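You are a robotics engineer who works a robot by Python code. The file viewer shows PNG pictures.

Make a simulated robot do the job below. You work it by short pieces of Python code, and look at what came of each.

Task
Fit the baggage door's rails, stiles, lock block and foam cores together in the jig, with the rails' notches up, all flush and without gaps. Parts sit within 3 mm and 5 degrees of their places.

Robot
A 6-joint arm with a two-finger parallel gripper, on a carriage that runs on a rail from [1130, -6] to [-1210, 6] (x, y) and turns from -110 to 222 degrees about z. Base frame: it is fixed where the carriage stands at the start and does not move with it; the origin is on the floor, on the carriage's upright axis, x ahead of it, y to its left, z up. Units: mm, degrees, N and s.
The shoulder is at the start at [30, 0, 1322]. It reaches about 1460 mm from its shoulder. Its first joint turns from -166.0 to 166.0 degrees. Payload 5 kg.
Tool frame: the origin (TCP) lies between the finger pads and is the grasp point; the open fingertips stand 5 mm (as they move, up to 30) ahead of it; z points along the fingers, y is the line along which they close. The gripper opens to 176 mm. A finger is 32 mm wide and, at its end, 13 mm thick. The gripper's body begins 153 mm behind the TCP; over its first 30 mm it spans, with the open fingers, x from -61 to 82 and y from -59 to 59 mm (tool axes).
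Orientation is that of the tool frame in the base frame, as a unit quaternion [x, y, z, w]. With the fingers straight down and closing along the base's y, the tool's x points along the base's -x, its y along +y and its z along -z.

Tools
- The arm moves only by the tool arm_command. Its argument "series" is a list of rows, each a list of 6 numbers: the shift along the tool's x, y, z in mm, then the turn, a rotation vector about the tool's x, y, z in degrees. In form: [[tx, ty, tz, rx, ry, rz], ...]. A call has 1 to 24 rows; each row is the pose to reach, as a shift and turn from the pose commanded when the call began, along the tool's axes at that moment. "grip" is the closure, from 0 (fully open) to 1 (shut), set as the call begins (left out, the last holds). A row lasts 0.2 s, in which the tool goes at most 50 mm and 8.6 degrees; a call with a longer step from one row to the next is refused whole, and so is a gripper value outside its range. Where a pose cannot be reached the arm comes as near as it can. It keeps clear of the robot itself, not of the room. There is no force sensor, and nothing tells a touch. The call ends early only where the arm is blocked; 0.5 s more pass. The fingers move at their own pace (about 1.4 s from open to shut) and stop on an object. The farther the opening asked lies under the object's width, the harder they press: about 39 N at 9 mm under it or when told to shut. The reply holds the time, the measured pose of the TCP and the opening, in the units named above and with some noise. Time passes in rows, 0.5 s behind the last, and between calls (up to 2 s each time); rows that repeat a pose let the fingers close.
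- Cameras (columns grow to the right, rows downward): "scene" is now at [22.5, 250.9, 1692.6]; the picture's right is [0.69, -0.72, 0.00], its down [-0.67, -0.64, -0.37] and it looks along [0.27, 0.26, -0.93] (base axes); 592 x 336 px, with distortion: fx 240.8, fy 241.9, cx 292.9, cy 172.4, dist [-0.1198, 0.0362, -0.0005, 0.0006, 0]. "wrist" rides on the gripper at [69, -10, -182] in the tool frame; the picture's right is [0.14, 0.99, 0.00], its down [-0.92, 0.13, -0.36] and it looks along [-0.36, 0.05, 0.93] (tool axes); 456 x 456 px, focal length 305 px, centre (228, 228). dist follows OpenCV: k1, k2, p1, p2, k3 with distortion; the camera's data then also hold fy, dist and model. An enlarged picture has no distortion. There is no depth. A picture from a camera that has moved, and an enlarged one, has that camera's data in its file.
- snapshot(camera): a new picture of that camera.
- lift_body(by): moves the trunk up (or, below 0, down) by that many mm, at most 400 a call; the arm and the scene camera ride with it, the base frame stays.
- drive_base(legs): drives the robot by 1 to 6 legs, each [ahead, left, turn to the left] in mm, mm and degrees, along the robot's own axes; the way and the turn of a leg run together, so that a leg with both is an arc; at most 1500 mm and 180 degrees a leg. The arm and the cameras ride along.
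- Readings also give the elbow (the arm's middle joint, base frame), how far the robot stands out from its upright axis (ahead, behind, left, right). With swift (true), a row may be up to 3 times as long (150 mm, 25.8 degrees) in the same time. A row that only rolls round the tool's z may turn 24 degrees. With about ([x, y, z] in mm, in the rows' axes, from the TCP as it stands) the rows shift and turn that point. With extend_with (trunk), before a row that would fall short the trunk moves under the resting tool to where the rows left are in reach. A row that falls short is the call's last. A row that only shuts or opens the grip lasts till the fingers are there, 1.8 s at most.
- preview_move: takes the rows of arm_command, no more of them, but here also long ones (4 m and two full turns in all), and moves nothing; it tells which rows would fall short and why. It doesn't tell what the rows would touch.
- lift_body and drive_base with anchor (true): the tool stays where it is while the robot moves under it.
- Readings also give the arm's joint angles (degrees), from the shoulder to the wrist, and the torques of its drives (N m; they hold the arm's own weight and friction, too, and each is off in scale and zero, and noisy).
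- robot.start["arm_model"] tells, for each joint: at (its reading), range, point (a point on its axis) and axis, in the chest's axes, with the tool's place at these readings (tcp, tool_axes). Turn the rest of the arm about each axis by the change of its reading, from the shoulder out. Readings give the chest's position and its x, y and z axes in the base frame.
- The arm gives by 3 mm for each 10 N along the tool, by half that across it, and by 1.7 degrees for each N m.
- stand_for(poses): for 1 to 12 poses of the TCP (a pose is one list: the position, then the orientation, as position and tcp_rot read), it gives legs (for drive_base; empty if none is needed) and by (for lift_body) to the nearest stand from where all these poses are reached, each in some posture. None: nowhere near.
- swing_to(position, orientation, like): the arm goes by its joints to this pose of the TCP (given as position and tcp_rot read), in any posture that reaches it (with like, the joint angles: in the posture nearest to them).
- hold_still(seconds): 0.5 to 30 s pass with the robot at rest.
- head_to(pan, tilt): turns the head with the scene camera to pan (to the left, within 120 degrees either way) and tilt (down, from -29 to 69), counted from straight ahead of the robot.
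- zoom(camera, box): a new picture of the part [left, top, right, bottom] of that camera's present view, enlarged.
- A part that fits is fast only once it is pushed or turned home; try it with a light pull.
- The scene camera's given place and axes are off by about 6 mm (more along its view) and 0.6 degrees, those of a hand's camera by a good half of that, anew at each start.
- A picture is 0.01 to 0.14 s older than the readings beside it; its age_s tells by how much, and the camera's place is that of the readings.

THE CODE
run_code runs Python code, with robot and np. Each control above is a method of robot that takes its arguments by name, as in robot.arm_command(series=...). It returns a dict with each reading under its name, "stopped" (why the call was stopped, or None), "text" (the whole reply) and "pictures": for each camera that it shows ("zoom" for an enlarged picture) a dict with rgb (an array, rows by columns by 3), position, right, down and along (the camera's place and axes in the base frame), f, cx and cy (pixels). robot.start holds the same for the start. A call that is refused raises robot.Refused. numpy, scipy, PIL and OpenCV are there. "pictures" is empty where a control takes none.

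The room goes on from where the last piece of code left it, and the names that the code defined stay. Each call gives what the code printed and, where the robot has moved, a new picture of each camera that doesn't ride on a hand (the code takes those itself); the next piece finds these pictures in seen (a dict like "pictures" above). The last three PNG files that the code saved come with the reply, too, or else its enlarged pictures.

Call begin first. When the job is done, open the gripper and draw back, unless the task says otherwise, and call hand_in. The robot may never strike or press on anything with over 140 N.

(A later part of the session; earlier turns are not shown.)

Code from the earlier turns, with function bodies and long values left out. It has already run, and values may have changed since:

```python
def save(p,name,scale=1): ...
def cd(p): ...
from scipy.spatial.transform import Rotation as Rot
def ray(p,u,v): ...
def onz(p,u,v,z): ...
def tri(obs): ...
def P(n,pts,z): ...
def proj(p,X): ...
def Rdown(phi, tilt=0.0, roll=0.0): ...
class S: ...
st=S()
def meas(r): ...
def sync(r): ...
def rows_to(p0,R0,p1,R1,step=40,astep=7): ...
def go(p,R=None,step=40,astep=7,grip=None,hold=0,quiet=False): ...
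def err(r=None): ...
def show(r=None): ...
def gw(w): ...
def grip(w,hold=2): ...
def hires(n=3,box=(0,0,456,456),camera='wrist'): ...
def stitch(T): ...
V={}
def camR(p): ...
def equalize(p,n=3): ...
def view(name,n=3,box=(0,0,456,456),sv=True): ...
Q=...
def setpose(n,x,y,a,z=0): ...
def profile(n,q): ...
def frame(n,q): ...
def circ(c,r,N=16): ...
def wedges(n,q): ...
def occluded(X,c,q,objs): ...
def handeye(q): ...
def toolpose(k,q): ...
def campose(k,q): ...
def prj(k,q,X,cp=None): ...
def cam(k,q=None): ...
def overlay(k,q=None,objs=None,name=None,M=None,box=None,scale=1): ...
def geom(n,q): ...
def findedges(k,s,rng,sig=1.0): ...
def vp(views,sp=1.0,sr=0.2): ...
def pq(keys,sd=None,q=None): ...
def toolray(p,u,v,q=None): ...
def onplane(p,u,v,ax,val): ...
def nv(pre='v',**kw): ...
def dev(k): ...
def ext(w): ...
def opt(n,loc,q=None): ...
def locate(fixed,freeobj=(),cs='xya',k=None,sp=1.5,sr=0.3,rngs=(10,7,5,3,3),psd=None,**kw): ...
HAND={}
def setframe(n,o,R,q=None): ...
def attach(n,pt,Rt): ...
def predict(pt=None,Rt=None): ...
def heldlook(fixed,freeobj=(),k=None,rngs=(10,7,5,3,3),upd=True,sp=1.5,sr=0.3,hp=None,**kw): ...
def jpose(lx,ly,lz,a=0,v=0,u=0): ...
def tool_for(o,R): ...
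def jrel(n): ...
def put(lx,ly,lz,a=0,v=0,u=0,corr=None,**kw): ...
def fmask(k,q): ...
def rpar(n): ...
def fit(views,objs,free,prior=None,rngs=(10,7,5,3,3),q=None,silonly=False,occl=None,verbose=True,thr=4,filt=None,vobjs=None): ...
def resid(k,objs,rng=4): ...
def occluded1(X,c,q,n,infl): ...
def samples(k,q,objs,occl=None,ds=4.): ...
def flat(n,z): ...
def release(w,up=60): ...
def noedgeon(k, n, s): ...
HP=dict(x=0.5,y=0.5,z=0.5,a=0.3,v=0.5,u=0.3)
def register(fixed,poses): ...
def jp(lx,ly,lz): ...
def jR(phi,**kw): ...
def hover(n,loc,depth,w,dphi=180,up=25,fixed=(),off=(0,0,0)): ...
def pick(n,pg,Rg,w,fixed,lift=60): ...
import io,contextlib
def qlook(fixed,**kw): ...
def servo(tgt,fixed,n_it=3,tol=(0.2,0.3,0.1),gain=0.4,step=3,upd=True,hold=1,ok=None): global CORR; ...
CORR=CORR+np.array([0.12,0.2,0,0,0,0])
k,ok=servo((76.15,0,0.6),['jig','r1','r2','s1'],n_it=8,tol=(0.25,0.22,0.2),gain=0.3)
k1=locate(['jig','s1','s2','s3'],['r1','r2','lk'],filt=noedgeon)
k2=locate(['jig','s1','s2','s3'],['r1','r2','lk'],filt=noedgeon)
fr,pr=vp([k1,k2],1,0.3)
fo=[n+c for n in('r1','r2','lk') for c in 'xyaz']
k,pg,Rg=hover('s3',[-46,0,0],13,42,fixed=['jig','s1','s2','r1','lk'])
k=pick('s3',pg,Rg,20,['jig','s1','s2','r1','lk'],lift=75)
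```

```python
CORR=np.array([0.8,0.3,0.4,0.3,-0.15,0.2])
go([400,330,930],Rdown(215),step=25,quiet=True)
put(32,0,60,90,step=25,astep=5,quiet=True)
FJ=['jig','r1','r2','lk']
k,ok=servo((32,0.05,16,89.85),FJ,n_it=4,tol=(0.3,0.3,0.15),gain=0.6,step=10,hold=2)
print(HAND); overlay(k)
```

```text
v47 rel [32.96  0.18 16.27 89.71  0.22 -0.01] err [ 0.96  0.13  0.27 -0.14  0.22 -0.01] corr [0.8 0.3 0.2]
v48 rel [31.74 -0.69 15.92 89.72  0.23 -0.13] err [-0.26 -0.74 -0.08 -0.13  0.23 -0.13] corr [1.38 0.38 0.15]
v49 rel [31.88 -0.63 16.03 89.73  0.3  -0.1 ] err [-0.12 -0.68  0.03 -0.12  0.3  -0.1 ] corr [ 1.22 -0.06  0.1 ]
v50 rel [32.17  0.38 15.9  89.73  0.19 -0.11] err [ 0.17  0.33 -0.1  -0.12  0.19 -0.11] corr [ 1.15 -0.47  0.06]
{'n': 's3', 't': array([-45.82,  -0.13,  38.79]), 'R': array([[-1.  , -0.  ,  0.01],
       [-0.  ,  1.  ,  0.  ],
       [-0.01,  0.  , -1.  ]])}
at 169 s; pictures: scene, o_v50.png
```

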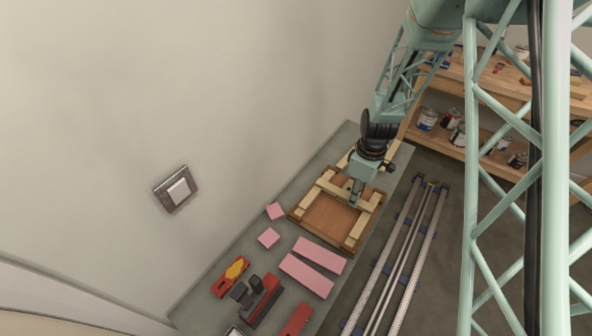

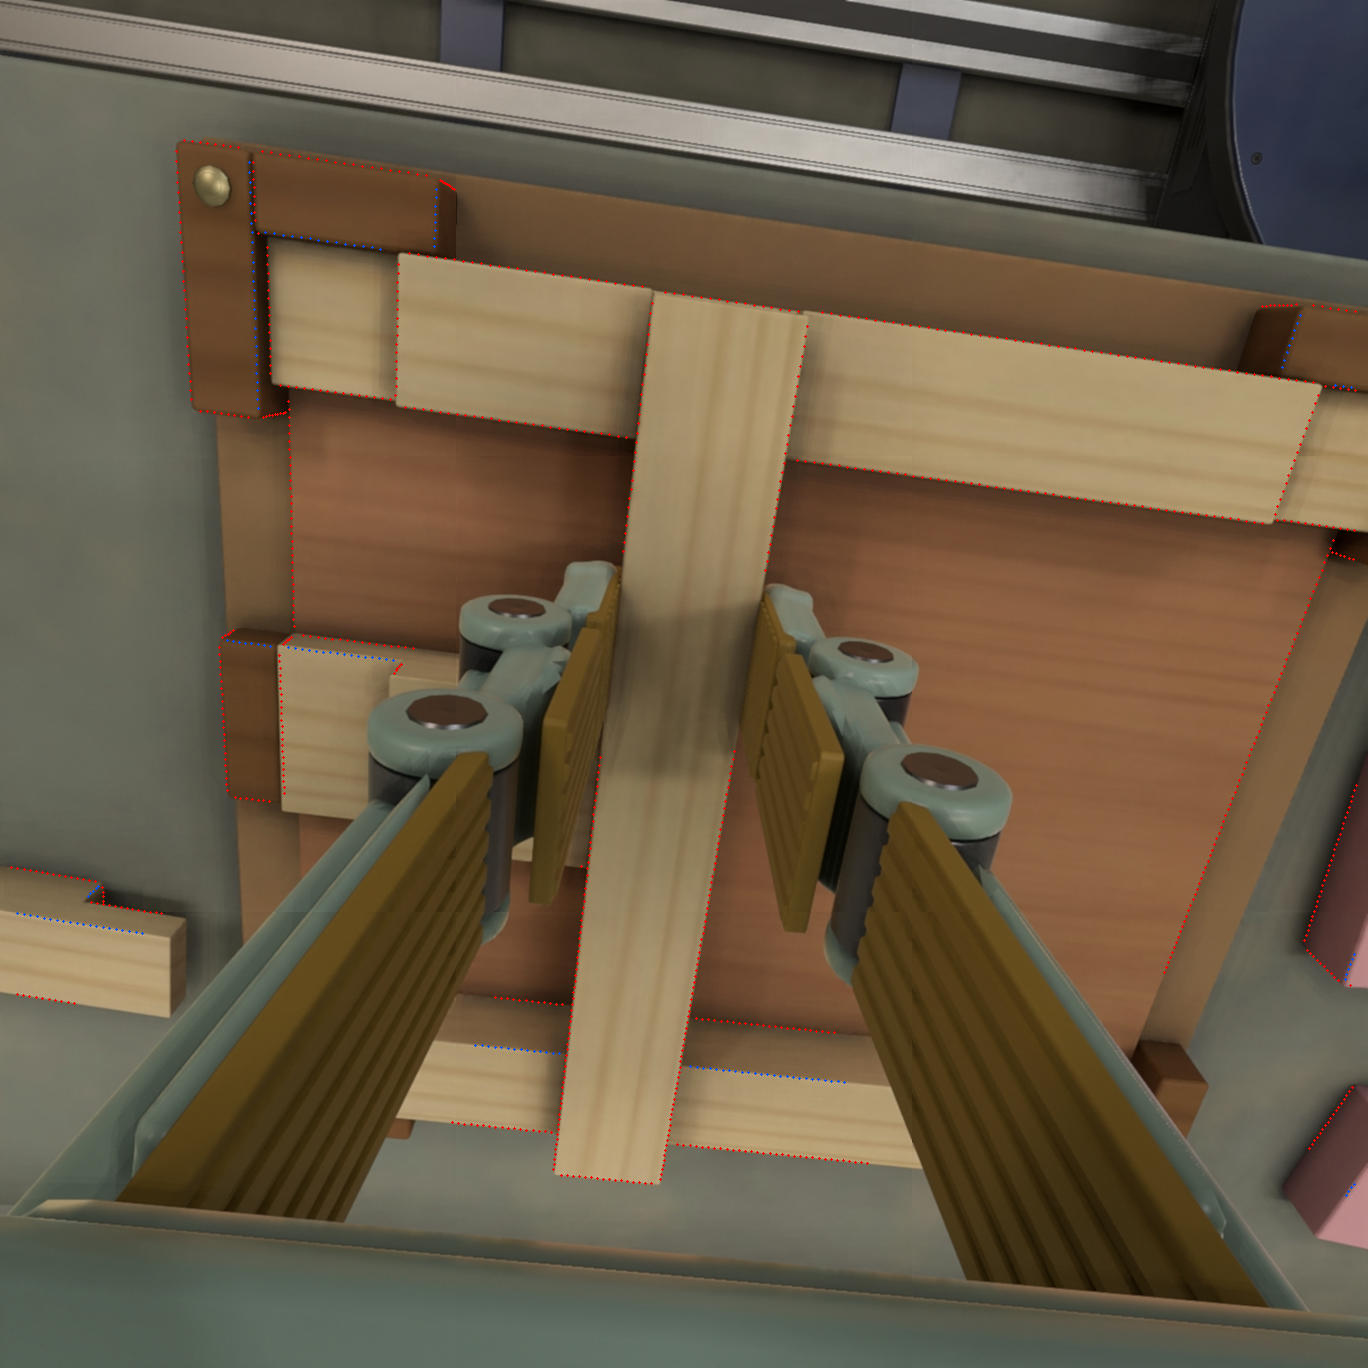

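```python
def inhand(): return HAND['t'].copy(),Rot.from_matrix(Rdown(180)@HAND['R']).as_euler('ZYX',degrees=True)
def refit_hand(k,hp,reset=None):
    if reset is not None: HAND['t']=np.array(reset,float); HAND['R']=Rdown(180).T.copy()
    n=HAND['n']; predict(*toolpose(k,Q)); fh=[n+c for c in 'xyzavu']
    sd=fit([k],[n],fh,{f:(Q[f],hp[f[-1]]) for f in fh},rngs=(7,4,3),filt=noedgeon); attach(n,*toolpose(k,Q)); print(inhand())
refit_hand('v46',dict(x=2,y=2,z=0.2,a=1,v=0.15,u=0.3),reset=[-46.3,0,38.85]); resid('v46',['s3'])
def tlook(fixed,rngs=(7,4,3),freeobj=()):
    k=nv(); fr,pr=vp([k],1.5,0.4)
    for i in range(6): Q[f'{k}_{i}']=float(CORR[i])
    fo=[m+c for m in freeobj for c in 'xya']
    for f in fo: pr[f]=(Q[f],0.5)
    for rg in (rngs[:1],rngs[1:]):
        predict(*toolpose(k,Q)); fit([k],list(fixed)+list(freeobj),fr+fo,pr,rngs=rg,filt=noedgeon,verbose=False)
    predict(*toolpose(k,Q)); return k
def qlook(fixed,upd=False): return tlook(fixed)
predict(*toolpose('v50',Q)); print(jrel('s3'))
```

```text
n 114 median|r| 0.25 inl 1.00
(array([-46.29,  -0.27,  38.89]), array([-0.17, -0.13, -0.06]))
s3 2 sil 8 uv [732. 305.] off -0.08 sd 0.04 g 26
s3 33 sil 48 uv [592. 829.] off 0.25 sd 0.16 g 29
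s3 34 sil 50 uv [719. 841.] off -0.33 sd 0.21 g 24
s3 35 sil 8 uv [ 606. 1179.] off 0.26 sd 0.12 g 53
[32.31  0.85 15.8  89.67  0.38 -0.07]
at 169 s; pictures: none, as the robot has not moved
```

```python
def zshot(box,name,objs=None,k0=None,scale=2,ov=True):
    p=robot.zoom(camera='wrist',box=list(box))['pictures']['zoom']
    k='z_'+name; V[k]=dict(rgb=p['rgb'],f=p['f'],cx=p['cx'],cy=p['cy'],cmd=V[k0]['cmd'],w=V[k0]['w'])
    for i in range(6): Q[f'{k}_{i}']=Q[f'{k0}_{i}']
    if ov: overlay(k,objs=objs,name=name+'.png',scale=scale)
    else: save(p,name+'.png',scale)
    return k
zshot((205,85,281,161),'a',k0='v50'); zshot((168,330,244,406),'b',k0='v50')
```

```text
at 169 s; pictures: a.png, b.png
```

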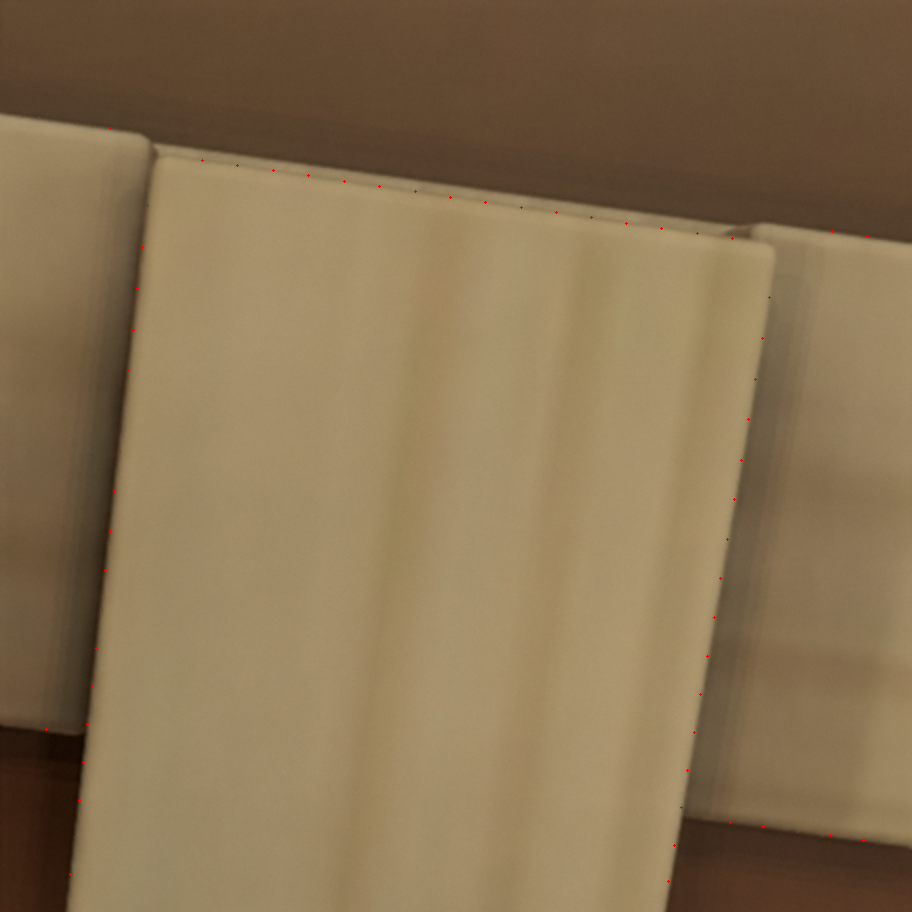

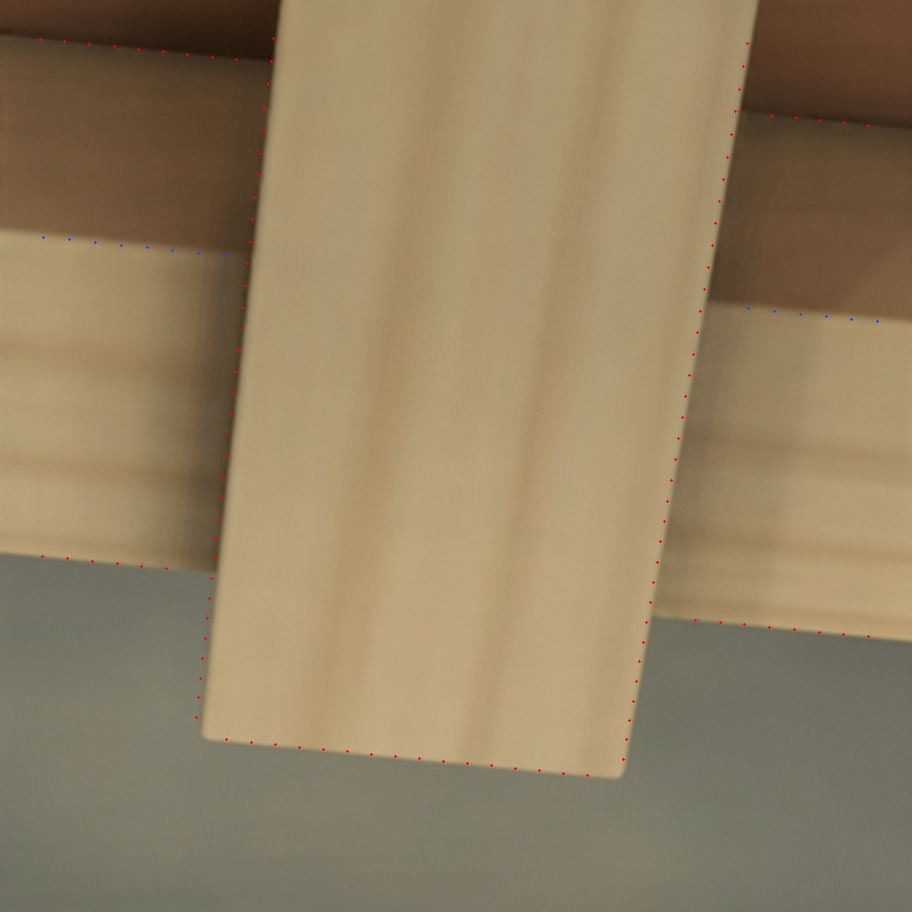

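```python
HF=['xa']
def qlook(fixed,upd=True):
    k=tlook(fixed); n=HAND['n']
    if HF[0]:
        fh=[n+c for c in HF[0]]
        fit([k],[n],fh,{f:(Q[f],0.3) for f in fh},rngs=(3,2.5),filt=noedgeon,verbose=False)
        if upd: attach(n,*toolpose(k,Q))
    return k
HAND['t'][2]=39.0
CORR=np.array([1.25,-0.2,0.4,0.15,-0.15,0.0])
k,ok=servo((31.98,0.1,12.6,89.85),FJ,n_it=10,tol=(0.17,0.25,0.1),gain=0.4,step=3,hold=1)
print(ok,inhand()); save(V[k],'a.png',0.5)
```

```text
v51 rel [31.5   0.29 11.99 89.74  0.35 -0.1 ] err [-0.48  0.19 -0.61 -0.11  0.35 -0.1 ] corr [ 1.25 -0.2   0.  ]
v52 rel [31.82  0.54 12.12 89.74  0.37 -0.07] err [-0.16  0.44 -0.48 -0.11  0.37 -0.07] corr [ 1.06 -0.13 -0.03]
v53 rel [31.82  0.53 12.15 89.74  0.37 -0.07] err [-0.16  0.43 -0.45 -0.11  0.37 -0.07] corr [ 0.99  0.05 -0.05]
v54 rel [32.08  0.16 12.09 89.75  0.38 -0.08] err [ 0.1   0.06 -0.51 -0.1   0.38 -0.08] corr [ 0.93  0.22 -0.08]
True (array([-46.29,  -0.09,  39.  ]), array([-0.09, -0.13, -0.06]))
at 172 s; pictures: scene, a.png
```

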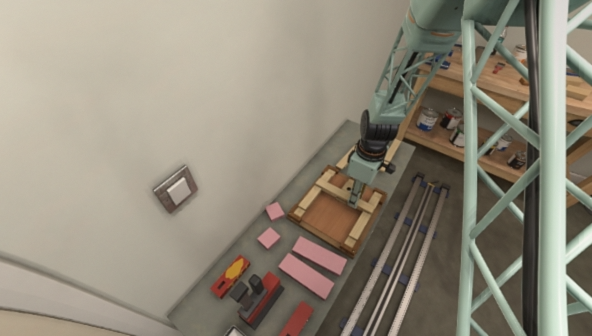

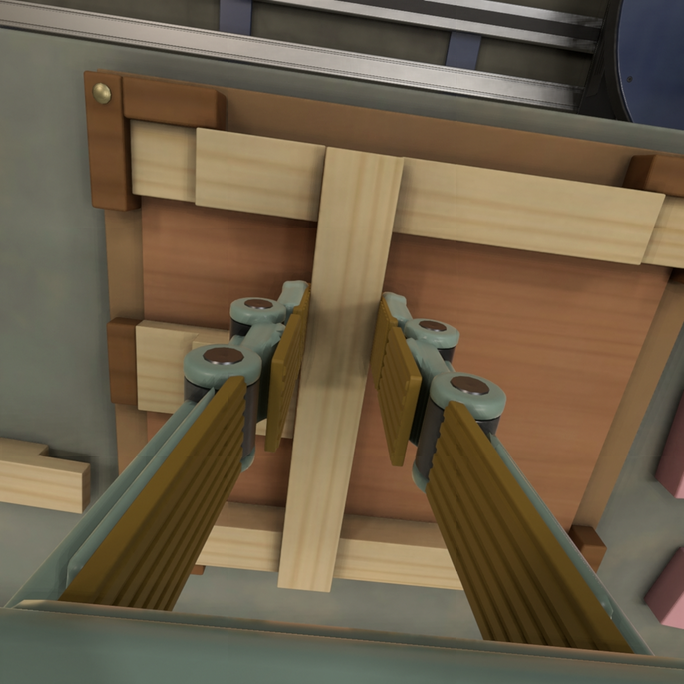

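```python
def down(dz,step=1.0,hold=1):
    return go(st.p-[0,0,dz],step=step,hold=hold,quiet=True)
def fulllook(fixed):
    k=tlook(fixed); n=HAND['n']; j0=jrel(n); fh=[n+c for c in 'xyzav']
    fit([k],[n],fh,{f:(Q[f],dict(x=0.5,y=0.5,z=0.5,a=0.3,v=1.5)[f[-1]]) for f in fh},rngs=(9,5,3),filt=noedgeon,verbose=False)
    print(k,'dev',dev(k),'pred',j0,'fit',jrel(n),'tq',st.last['joint torques']); return k
down(4)
k=fulllook(FJ); overlay(k)
```

```text
v55 dev [ 1.13  0.08  1.14 -0.14 -0.2  -0.15] pred [32.28 -0.23  9.11 89.78  0.29 -0.05] fit [32.27 -0.29  9.22 89.78  0.22 -0.05] tq [1.48, -58.34, -0.82, -10.23, -0.29, 0.3, 0.31]
at 173 s; pictures: scene, o_v55.png
```

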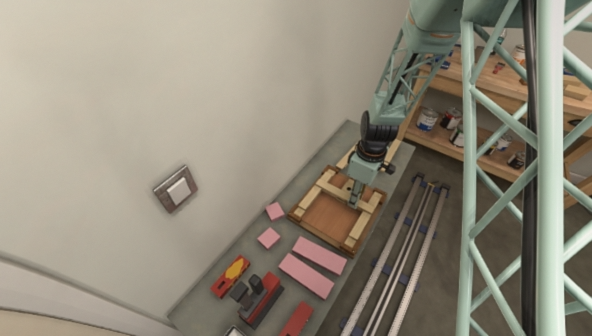

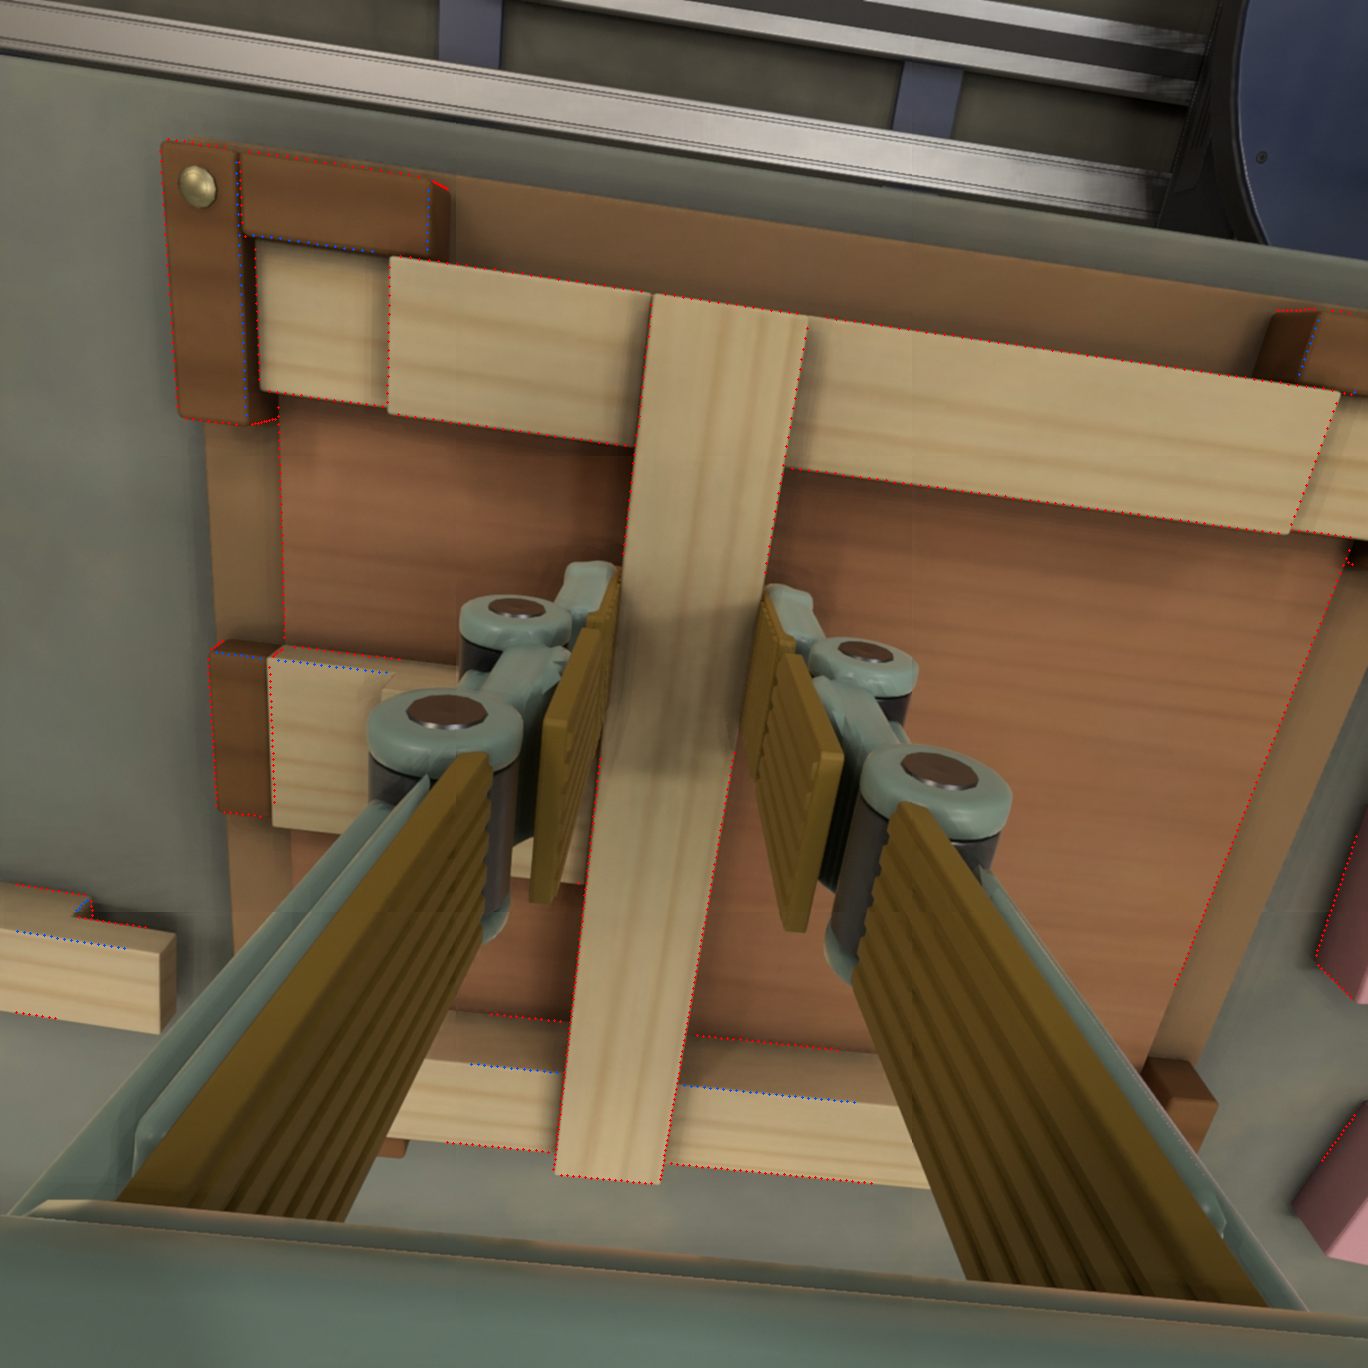

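```python
down(4)
k=fulllook(FJ); j=jrel('s3')
if j[2]<6 and abs(j[4])<0.8:
    down(5.2)
    k=fulllook(FJ)
overlay(k)
```

```text
v56 dev [ 1.02 -0.17  0.8  -0.22 -0.21 -0.18] pred [32.21 -0.54  4.7  89.75  0.37 -0.07] fit [32.2  -0.59  4.78 89.76  0.27 -0.07] tq [0.96, -57.99, -0.11, -10.39, -0.14, 0.1, 0.27]
v57 dev [ 1.16 -0.08  0.99  0.12 -0.22 -0.12] pred [32.3  -0.21 -0.03 89.81  0.03 -0.07] fit [32.25 -0.25 -0.08 89.8  -0.16 -0.07] tq [1.05, -57.59, -0.29, -10.45, -0.84, 0.32, 0.75]
at 176 s; pictures: scene, o_v57.png
```

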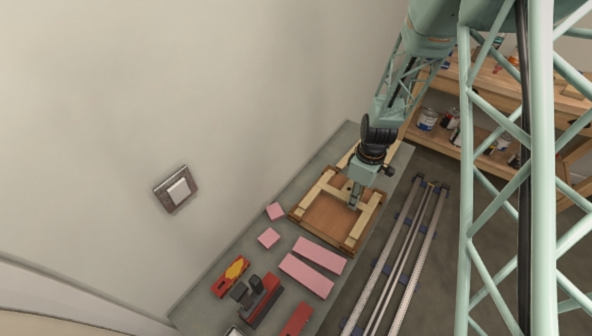

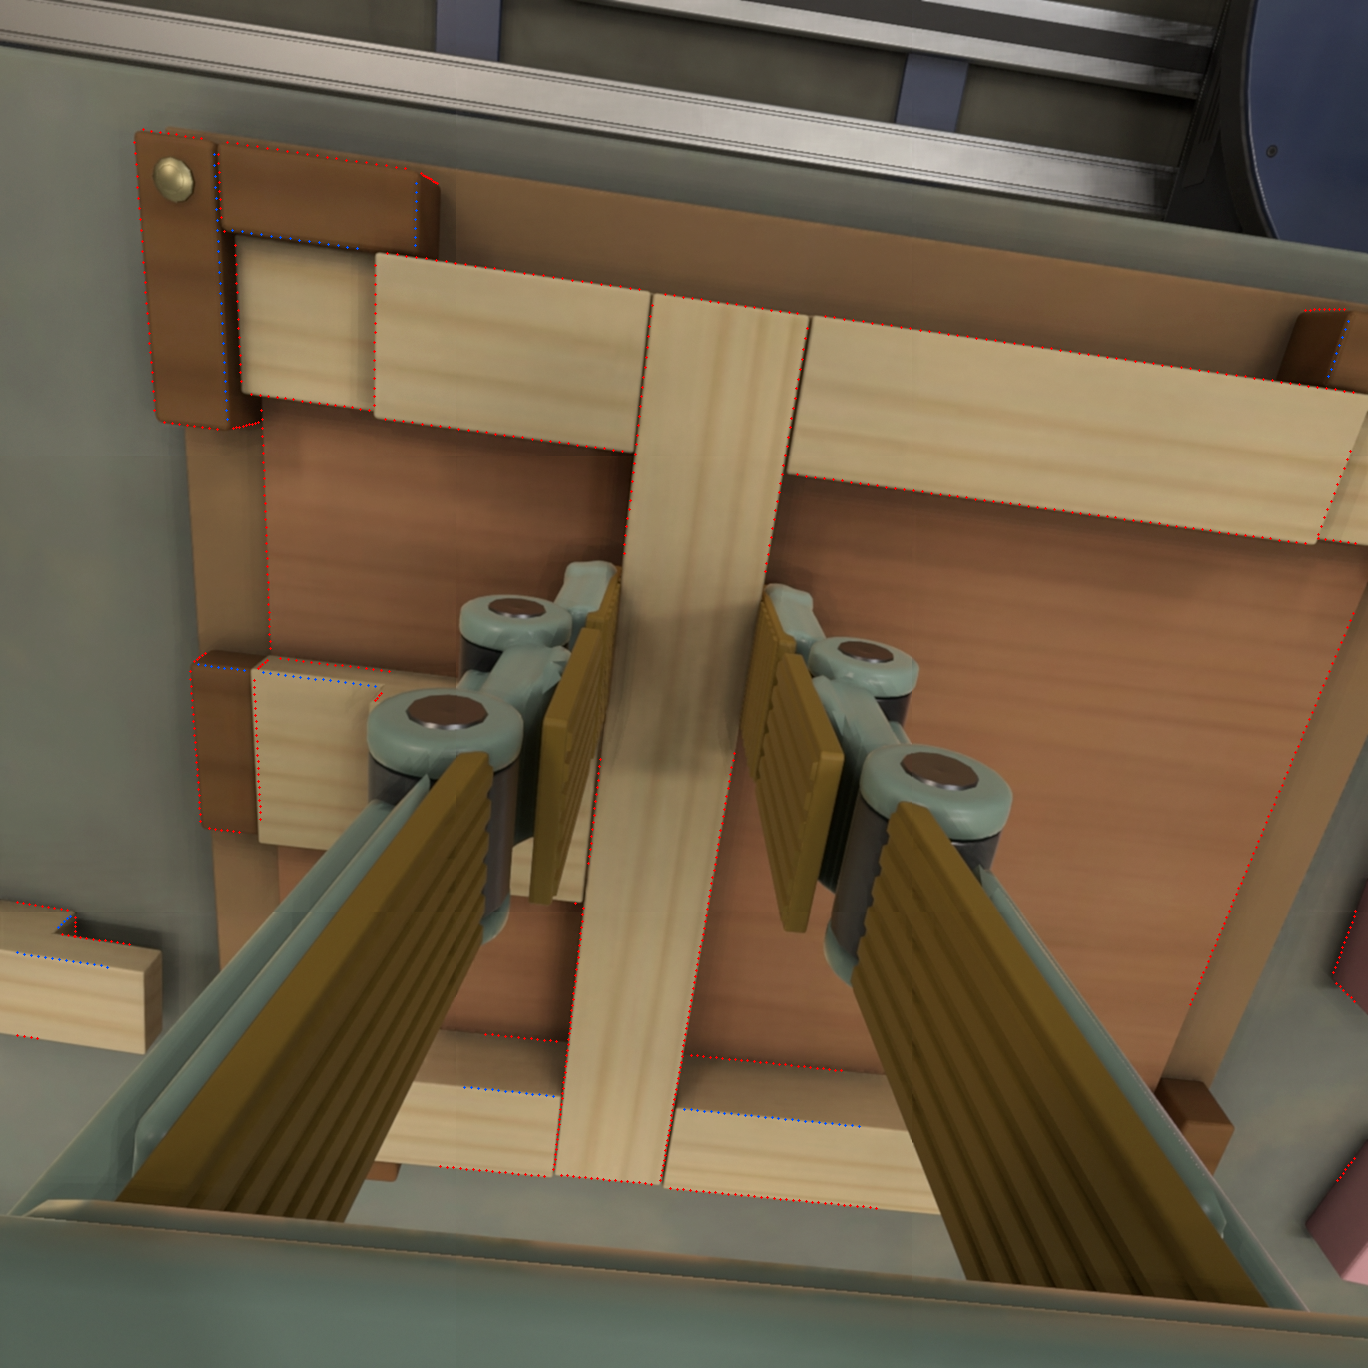

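```python
release(42,60); flat('s3',Q['jz']-Q['z0']+0.35)
def survey(free,poses,fixed=['jig'],cs='xya'):
    ks=[]
    for p,phi in poses:
        go(p,Rdown(phi),grip=0,step=25,hold=2,quiet=True); k=nv(); ks.append(k)
        fr,pr=vp([k],2,0.4); fit([k],list(fixed)+list(free),fr,pr,rngs=(10,6,3),filt=noedgeon,verbose=False)
    fr,pr=vp(ks,2,0.4); fo=[n+c for n in free for c in cs]
    for f in fo: pr[f]=(Q[f],1.0)
    fit(ks,list(fixed)+list(free),fr+fo,pr,rngs=(5,3,2.5),filt=noedgeon)
    for n in free: print(n,jrel(n))
    return ks
ks=survey(['r1','r2','lk','s3'],[([200,400,935],270),([170,415,940],180)])
overlay(ks[1],name='a.png')
k,pg,Rg=hover('s1',[-46,0,0],13,42,fixed=['jig','s2','r1','r2','lk'])
k=pick('s1',pg,Rg,20,['jig','s2','r1','r2','lk'],lift=75); kh=k
overlay(k,name='b.png')
```

```text
pos [164.2 361.9 858.7] err [ 1.6  -0.84  0.92] [ 0.28 -0.21 -0.26] w 42.2 j [-31.7, 45.8, 0.0, 116.1, 0.4, 18.1, -58.4] elb [3.3, 264.6, 1624.9]
n 1648 median|r| 0.17 inl 0.97
r1 [  -0.1  -106.66    0.35    0.01    0.      0.  ]
r2 [  0.43 106.69   0.35  -0.01   0.     0.  ]
lk [76.6  -0.31  0.35  0.01  0.    0.  ]
s3 [32.28 -0.33  0.35 89.86  0.    0.  ]
pos [385.8 500.8 863.8] err [0.39 1.32 1.45] [ 0.22 -0.35  0.25] w 41.7 j [-31.7, 59.1, 0.0, 76.0, 0.0, 44.4, 35.4] elb [74.3, 304.8, 1500.7]
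n 326 median|r| 0.15 inl 0.96
v60 dev [ 1.24  0.5   1.31  0.27 -0.31  0.38]
s1x=431.34±0.14  s1y=496.45±0.14  s1a=-4.11±0.05
pos [385.3 500.3 838. ] err [1.08 1.06 1.96] [ 0.22 -0.35  0.21] w 41.7 j [-31.8, 60.7, 0.0, 76.1, 0.0, 42.8, 35.5] elb [81.0, 312.1, 1482.9]
n 140 median|r| 0.59 inl 0.86
v61 dev [ 0.83  0.83  1.34  0.1  -0.22  0.35]
tip depth 12.909975027246901
pos [385.3 500.3 838. ] err [1.08 1.06 1.96] [ 0.22 -0.35  0.21] w 32.0 j [-31.8, 60.7, 0.0, 76.1, 0.0, 42.8, 35.5] elb [81.0, 312.1, 1482.9]
pos [384.4 499.6 913.2] err [0.18 0.36 2.16] [-0.   -0.    0.33] w 32.0 j [-31.8, 56.3, 0.0, 75.6, 0.1, 48.1, 35.5] elb [60.9, 301.1, 1527.4]
n 224 median|r| 0.28 inl 0.98
n 115 median|r| 0.20 inl 1.00
v62 dev [ 0.73  0.79  1.82 -0.04  0.12  0.33]
s1x=431.04±0.10  s1y=496.65±0.17  s1z=74.05±0.35  s1a=-3.95±0.03  s1v=-0.14±0.18  s1u=-0.29±0.45
  in hand [-46.29  -0.3   39.55] [-0.17 -0.26 -0.24]
at 194 s; pictures: scene, a.png, b.png
```

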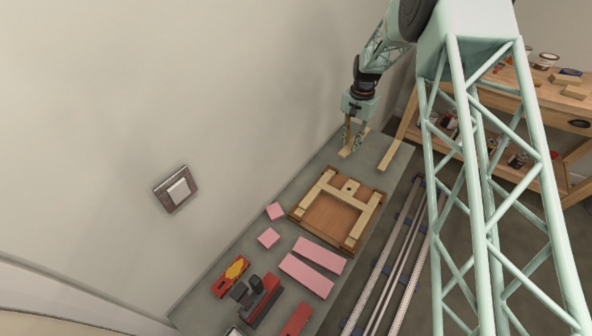

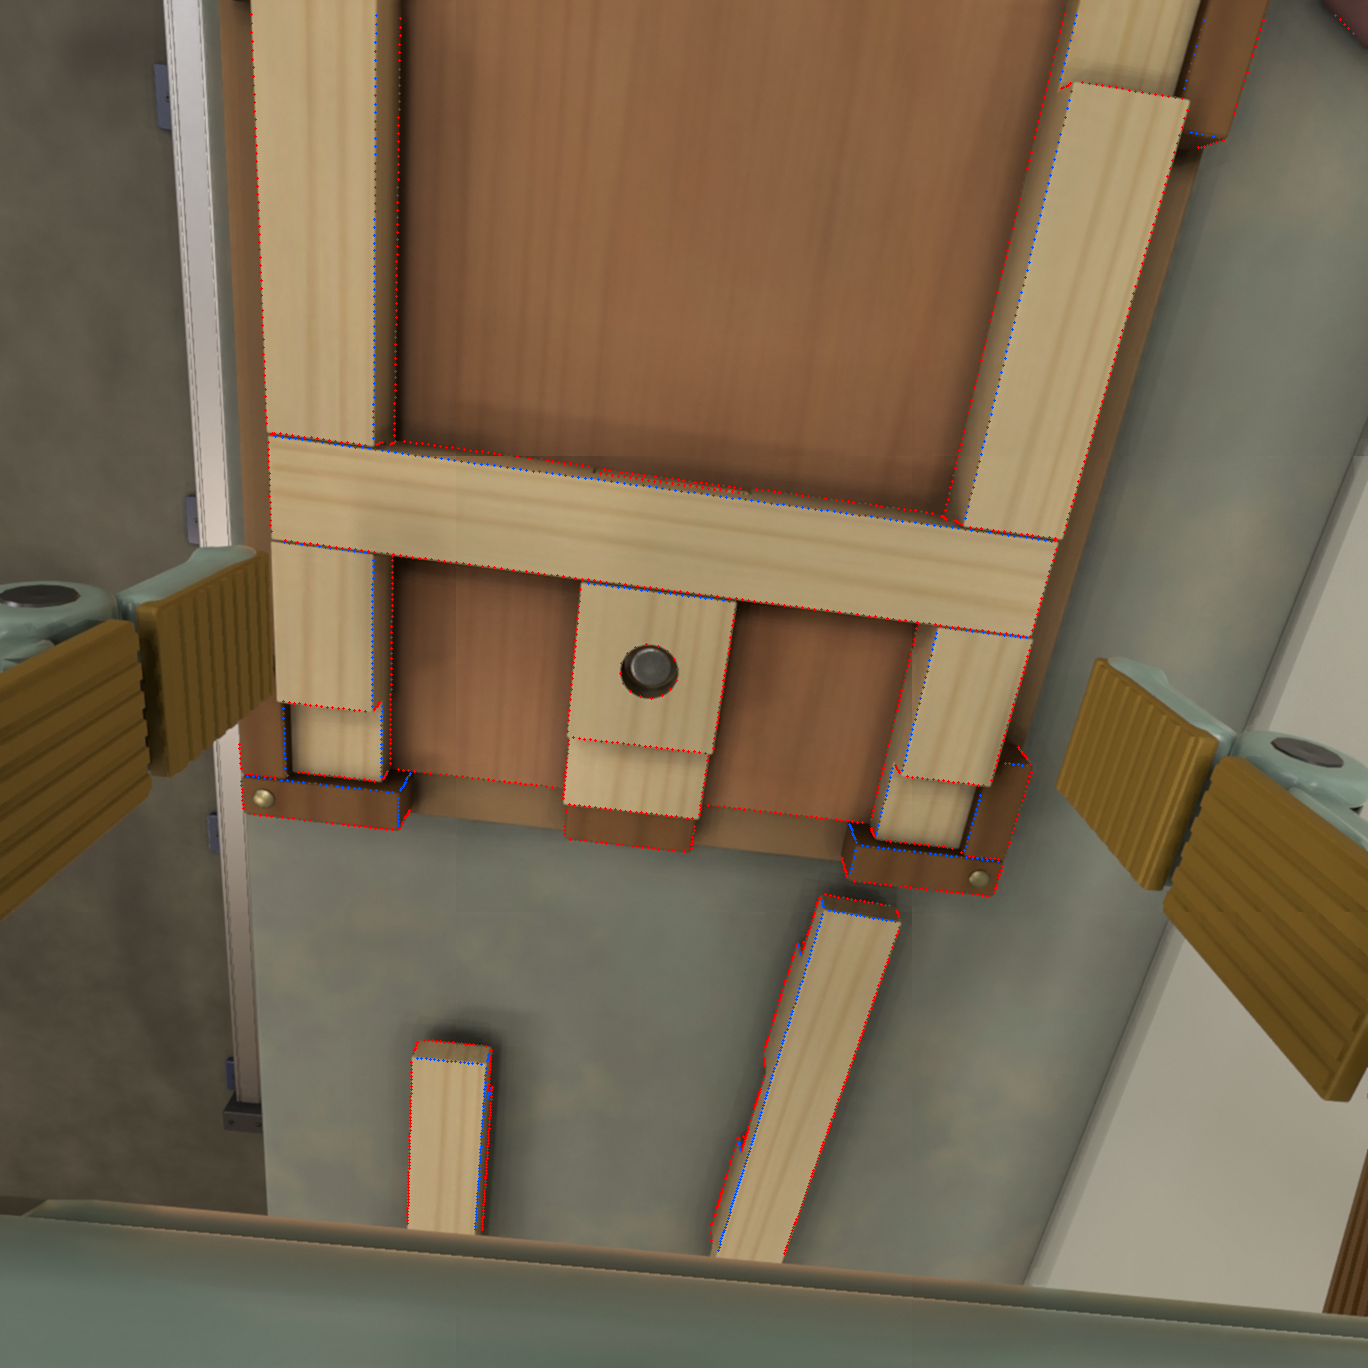

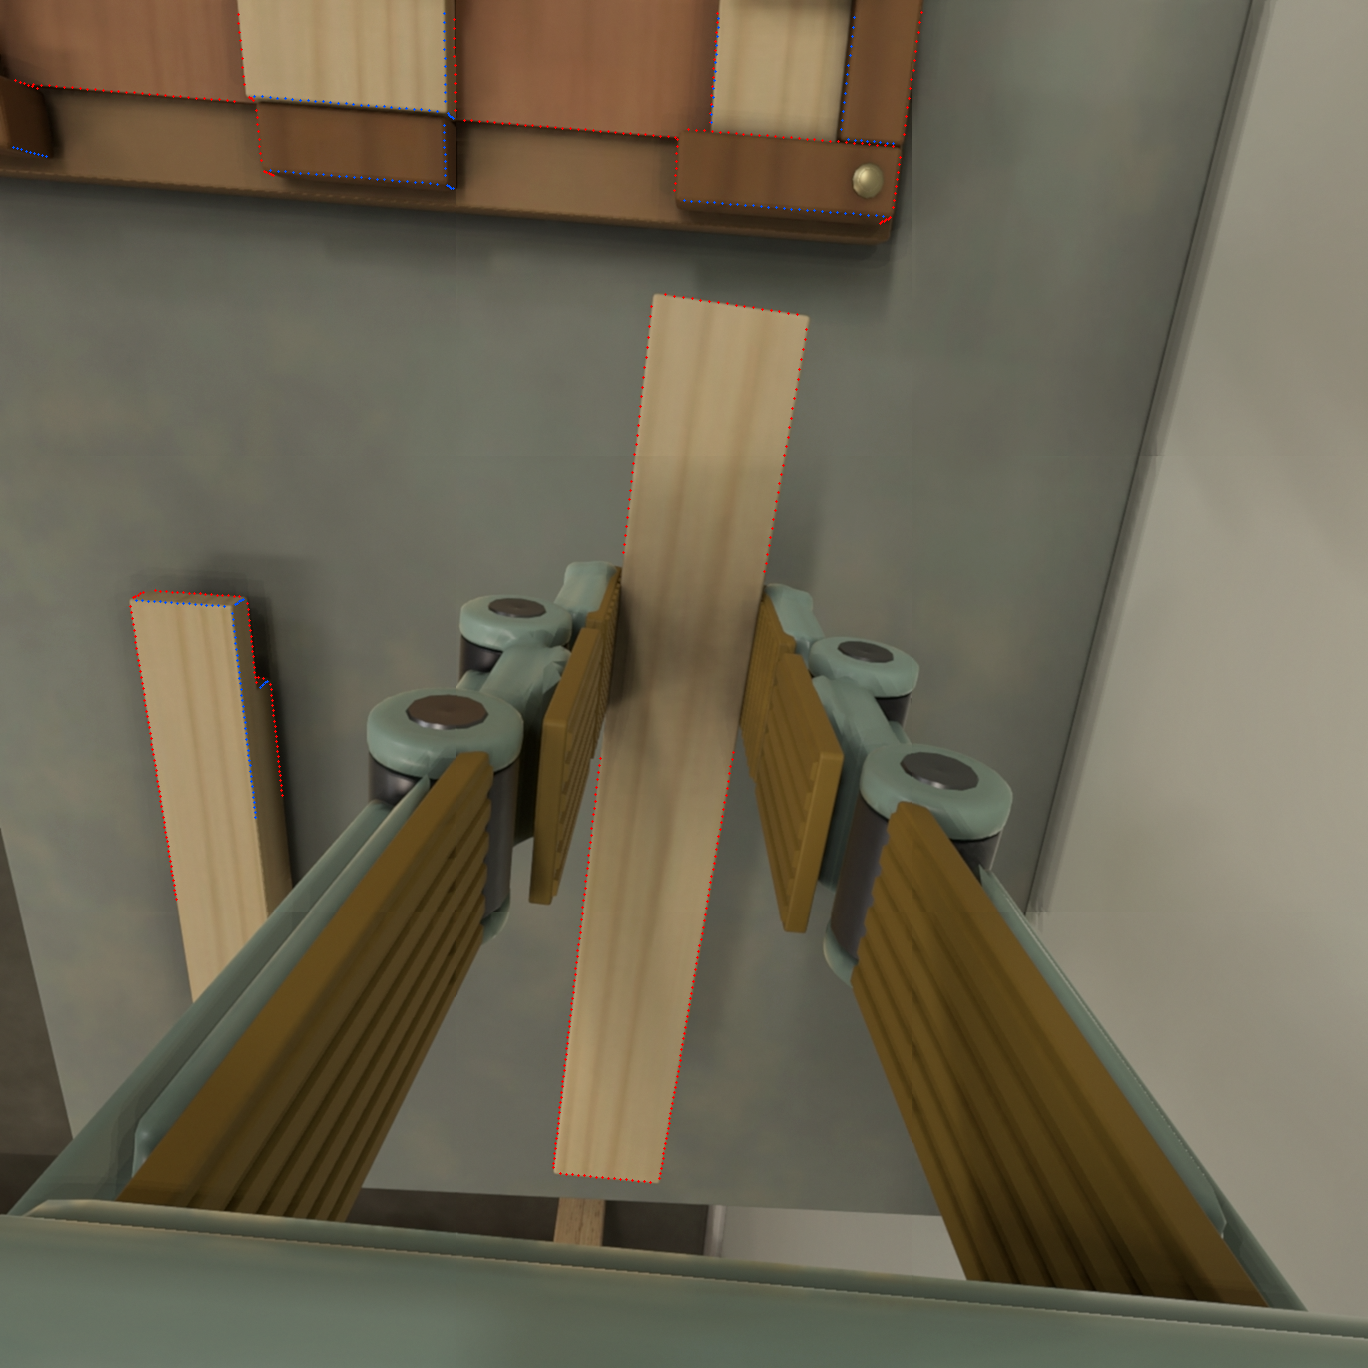

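```python
HAND['t'][2]=39.1; HAND['t'][1]=-0.1
FJ=['jig','r1','r2','lk','s3']
CORR=np.array([1.0,0.2,0.5,0.1,-0.18,0.0])
go([350,420,930],Rdown(215),step=25,quiet=True)
put(120.45,-0.3,60,90,step=25,astep=5,quiet=True)
put(120.45,-0.3,25,90,step=10,quiet=True)
k,ok=servo((120.45,-0.3,18,90),FJ,n_it=10,tol=(0.17,0.35,0.1),gain=0.45,step=3,hold=1)
print(ok,inhand()); overlay(k)
```

```text
v63 rel [120.66  -0.55  18.89  90.11   0.    -0.08] err [ 0.21 -0.25  0.89  0.11  0.   -0.08] corr [1.  0.2 0. ]
v64 rel [120.69  -0.53  18.46  90.11   0.01  -0.07] err [ 0.24 -0.23  0.46  0.11  0.01 -0.07] corr [1.1  0.09 0.03]
v65 rel [120.67  -0.55  18.46  90.11   0.01  -0.07] err [ 0.22 -0.25  0.46  0.11  0.01 -0.07] corr [ 1.2  -0.02  0.06]
v66 rel [120.67  -0.54  18.45  90.11   0.    -0.07] err [ 0.22 -0.24  0.45  0.11  0.   -0.07] corr [ 1.3  -0.13  0.09]
v67 rel [120.17   0.26  18.28  90.11   0.02  -0.08] err [-0.28  0.56  0.28  0.11  0.02 -0.08] corr [ 1.4  -0.24  0.12]
v68 rel [120.33  -0.12  18.17  90.12   0.03  -0.08] err [-0.12  0.18  0.17  0.12  0.03 -0.08] corr [1.28 0.02 0.15]
v69 rel [120.67  -0.54  18.02  90.12   0.01  -0.07] err [ 0.22 -0.24  0.02  0.12  0.01 -0.07] corr [1.22 0.1  0.18]
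v70 rel [120.67  -0.54  18.05  90.12   0.01  -0.07] err [ 0.22 -0.24  0.05  0.12  0.01 -0.07] corr [ 1.32 -0.01  0.21]
v71 rel [120.67  -0.54  18.05  90.12   0.01  -0.07] err [ 0.22 -0.24  0.05  0.12  0.01 -0.07] corr [ 1.42 -0.12  0.25]
v72 rel [120.63   0.15  18.73  89.59   0.03  -0.06] err [ 0.18  0.45  0.73 -0.41  0.03 -0.06] corr [ 1.52 -0.23  0.28]
False (array([-46.29,  -0.17,  39.1 ]), array([-0.1 , -0.26, -0.24]))
at 205 s; pictures: scene, o_v72.png
```

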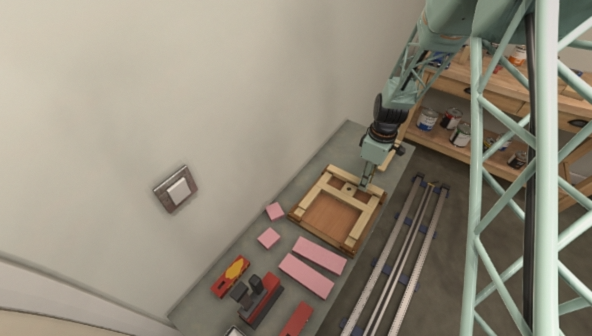

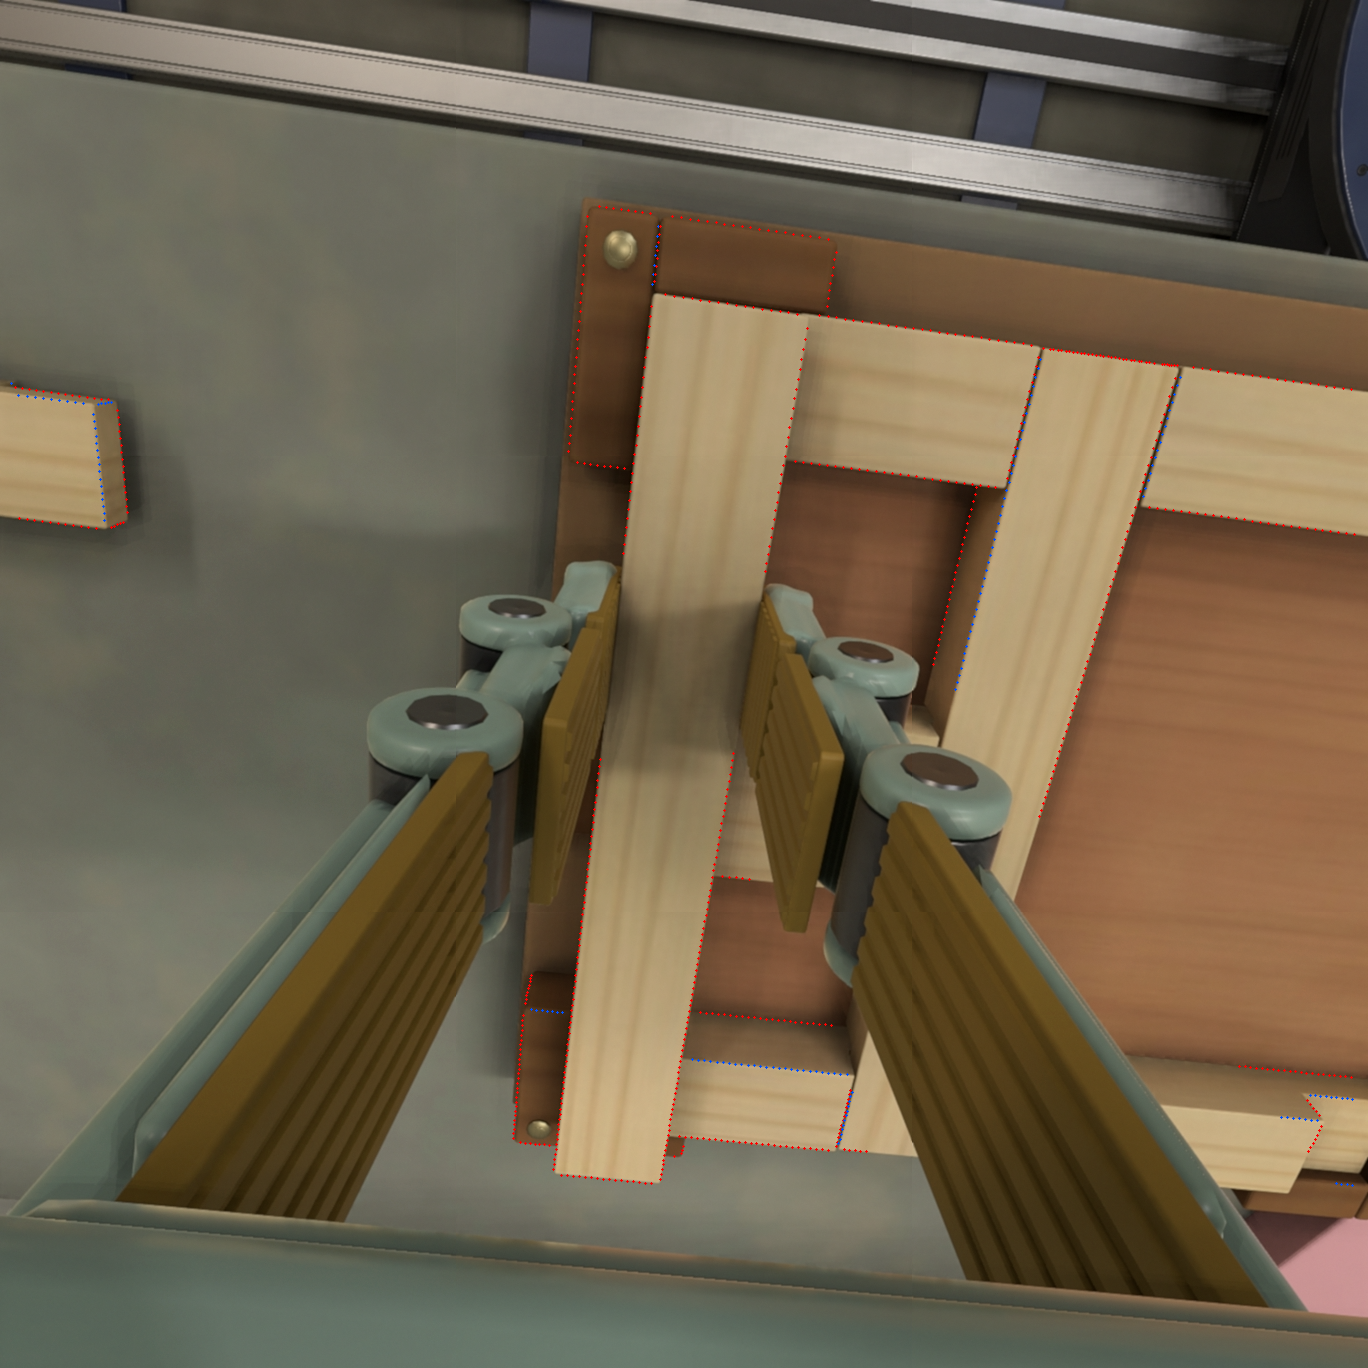

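```python
def servo2(tgt,fixed,n_it=6,tol=(0.2,0.3,0.1),gain=0.7,pre=(0,0,4,-0.7),hold=1):
    global CORR
    tgt=np.array(tgt,float)
    for i in range(n_it):
        put(*(tgt[:4]+pre),*tgt[4:],step=6,quiet=True)
        put(*tgt,step=2,hold=hold,quiet=True)
        k=qlook(fixed); j=jrel(HAND['n']); e=j-np.r_[tgt,np.zeros(6-len(tgt))]; e[3]=(e[3]+180)%360-180
        print(k,'rel',j,'err',e,'corr',CORR)
        if abs(e[0])<tol[0] and abs(e[1])<tol[1] and abs(e[3])<tol[2]: return k,True
        if i<n_it-1: CORR=CORR+gain*np.array([e[0],e[1],e[2],0,0,e[3]])
    return k,False
CORR=np.array([1.25,0.05,0.7,0.1,-0.18,0.15])
k,ok=servo2((120.45,-0.3,17.5,89.97),FJ,n_it=8,tol=(0.2,0.35,0.12))
print(ok); save(V[k],'a.png',0.5)
```

```text
v73 rel [120.8   -0.71  17.87  89.62   0.16  -0.05] err [ 0.35 -0.41  0.37 -0.35  0.16 -0.05] corr [ 1.25  0.05  0.7   0.1  -0.18  0.15]
v74 rel [119.94  -0.82  17.34  90.16   0.26  -0.04] err [-0.51 -0.52 -0.16  0.19  0.26 -0.04] corr [ 1.49 -0.23  0.96  0.1  -0.18 -0.1 ]
v75 rel [120.41  -0.07  17.41  89.83   0.28  -0.08] err [-0.04  0.23 -0.09 -0.14  0.28 -0.08] corr [ 1.14 -0.6   0.85  0.1  -0.18  0.04]
v76 rel [120.41   0.14  17.25  89.86   0.01   0.23] err [-0.04  0.44 -0.25 -0.11  0.01  0.23] corr [ 1.11 -0.43  0.78  0.1  -0.18 -0.06]
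v77 rel [119.95  -0.22  17.39  90.33   0.08   0.12] err [-0.5   0.08 -0.11  0.36  0.08  0.12] corr [ 1.08 -0.13  0.61  0.1  -0.18 -0.13]
v78 rel [121.4   -1.05  17.92  89.89  -0.02  -0.13] err [ 0.95 -0.75  0.42 -0.08 -0.02 -0.13] corr [ 0.73 -0.07  0.53  0.1  -0.18  0.12]
v79 rel [120.82   0.12  17.25  89.87   0.13  -0.08] err [ 0.37  0.42 -0.25 -0.1   0.13 -0.08] corr [ 1.4  -0.59  0.82  0.1  -0.18  0.06]
v80 rel [120.08  -0.42  17.65  89.86   0.19  -0.13] err [-0.37 -0.12  0.15 -0.11  0.19 -0.13] corr [ 1.65 -0.3   0.65  0.1  -0.18 -0.01]
False
at 217 s; pictures: scene, a.png
```

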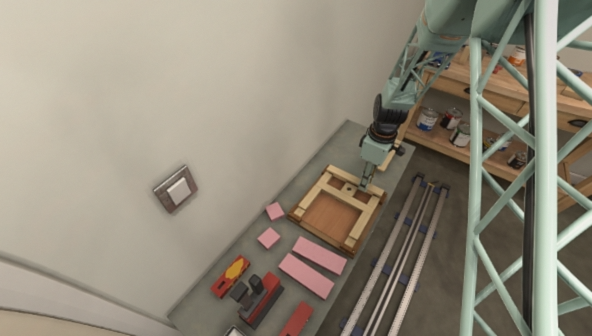

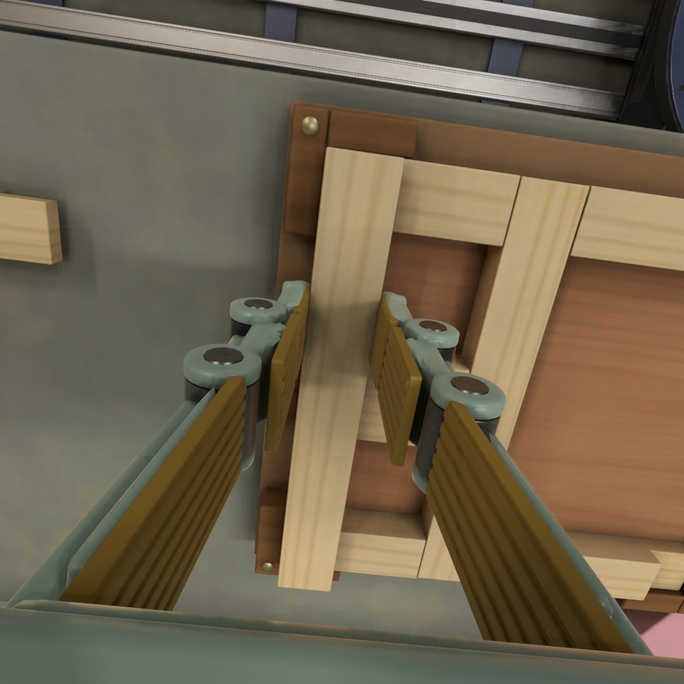

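```python
CORR=np.array([1.3,-0.3,0.7,0.1,-0.1,0.0])
put(119.2,-0.3,17.5,90,step=2,quiet=True)
put(119.2,-0.3,12.6,90,step=2,hold=1,quiet=True)
k=fulllook(FJ)
put(121.3,-0.3,12.6,90,step=0.7,hold=2,quiet=True)
k=fulllook(FJ)
overlay(k)
```

```text
v81 dev [ 1.56 -0.64  1.15 -0.08 -0.23 -0.14] pred [119.66  -0.76  12.9   89.86   0.18  -0.13] fit [119.67  -0.91  13.19  89.87   0.54  -0.13] tq [1.34, -63.19, -0.74, -13.53, -0.11, 0.14, 0.25]
v82 dev [ 0.98 -0.27  1.45 -0.12 -0.23  0.13] pred [120.97  -0.42  13.18  90.13   0.22  -0.13] fit [120.96  -0.57  13.45  90.16   0.56  -0.13] tq [2.47, -62.7, -0.45, -13.6, -0.1, -0.33, 0.32]
at 220 s; pictures: scene, o_v82.png
```

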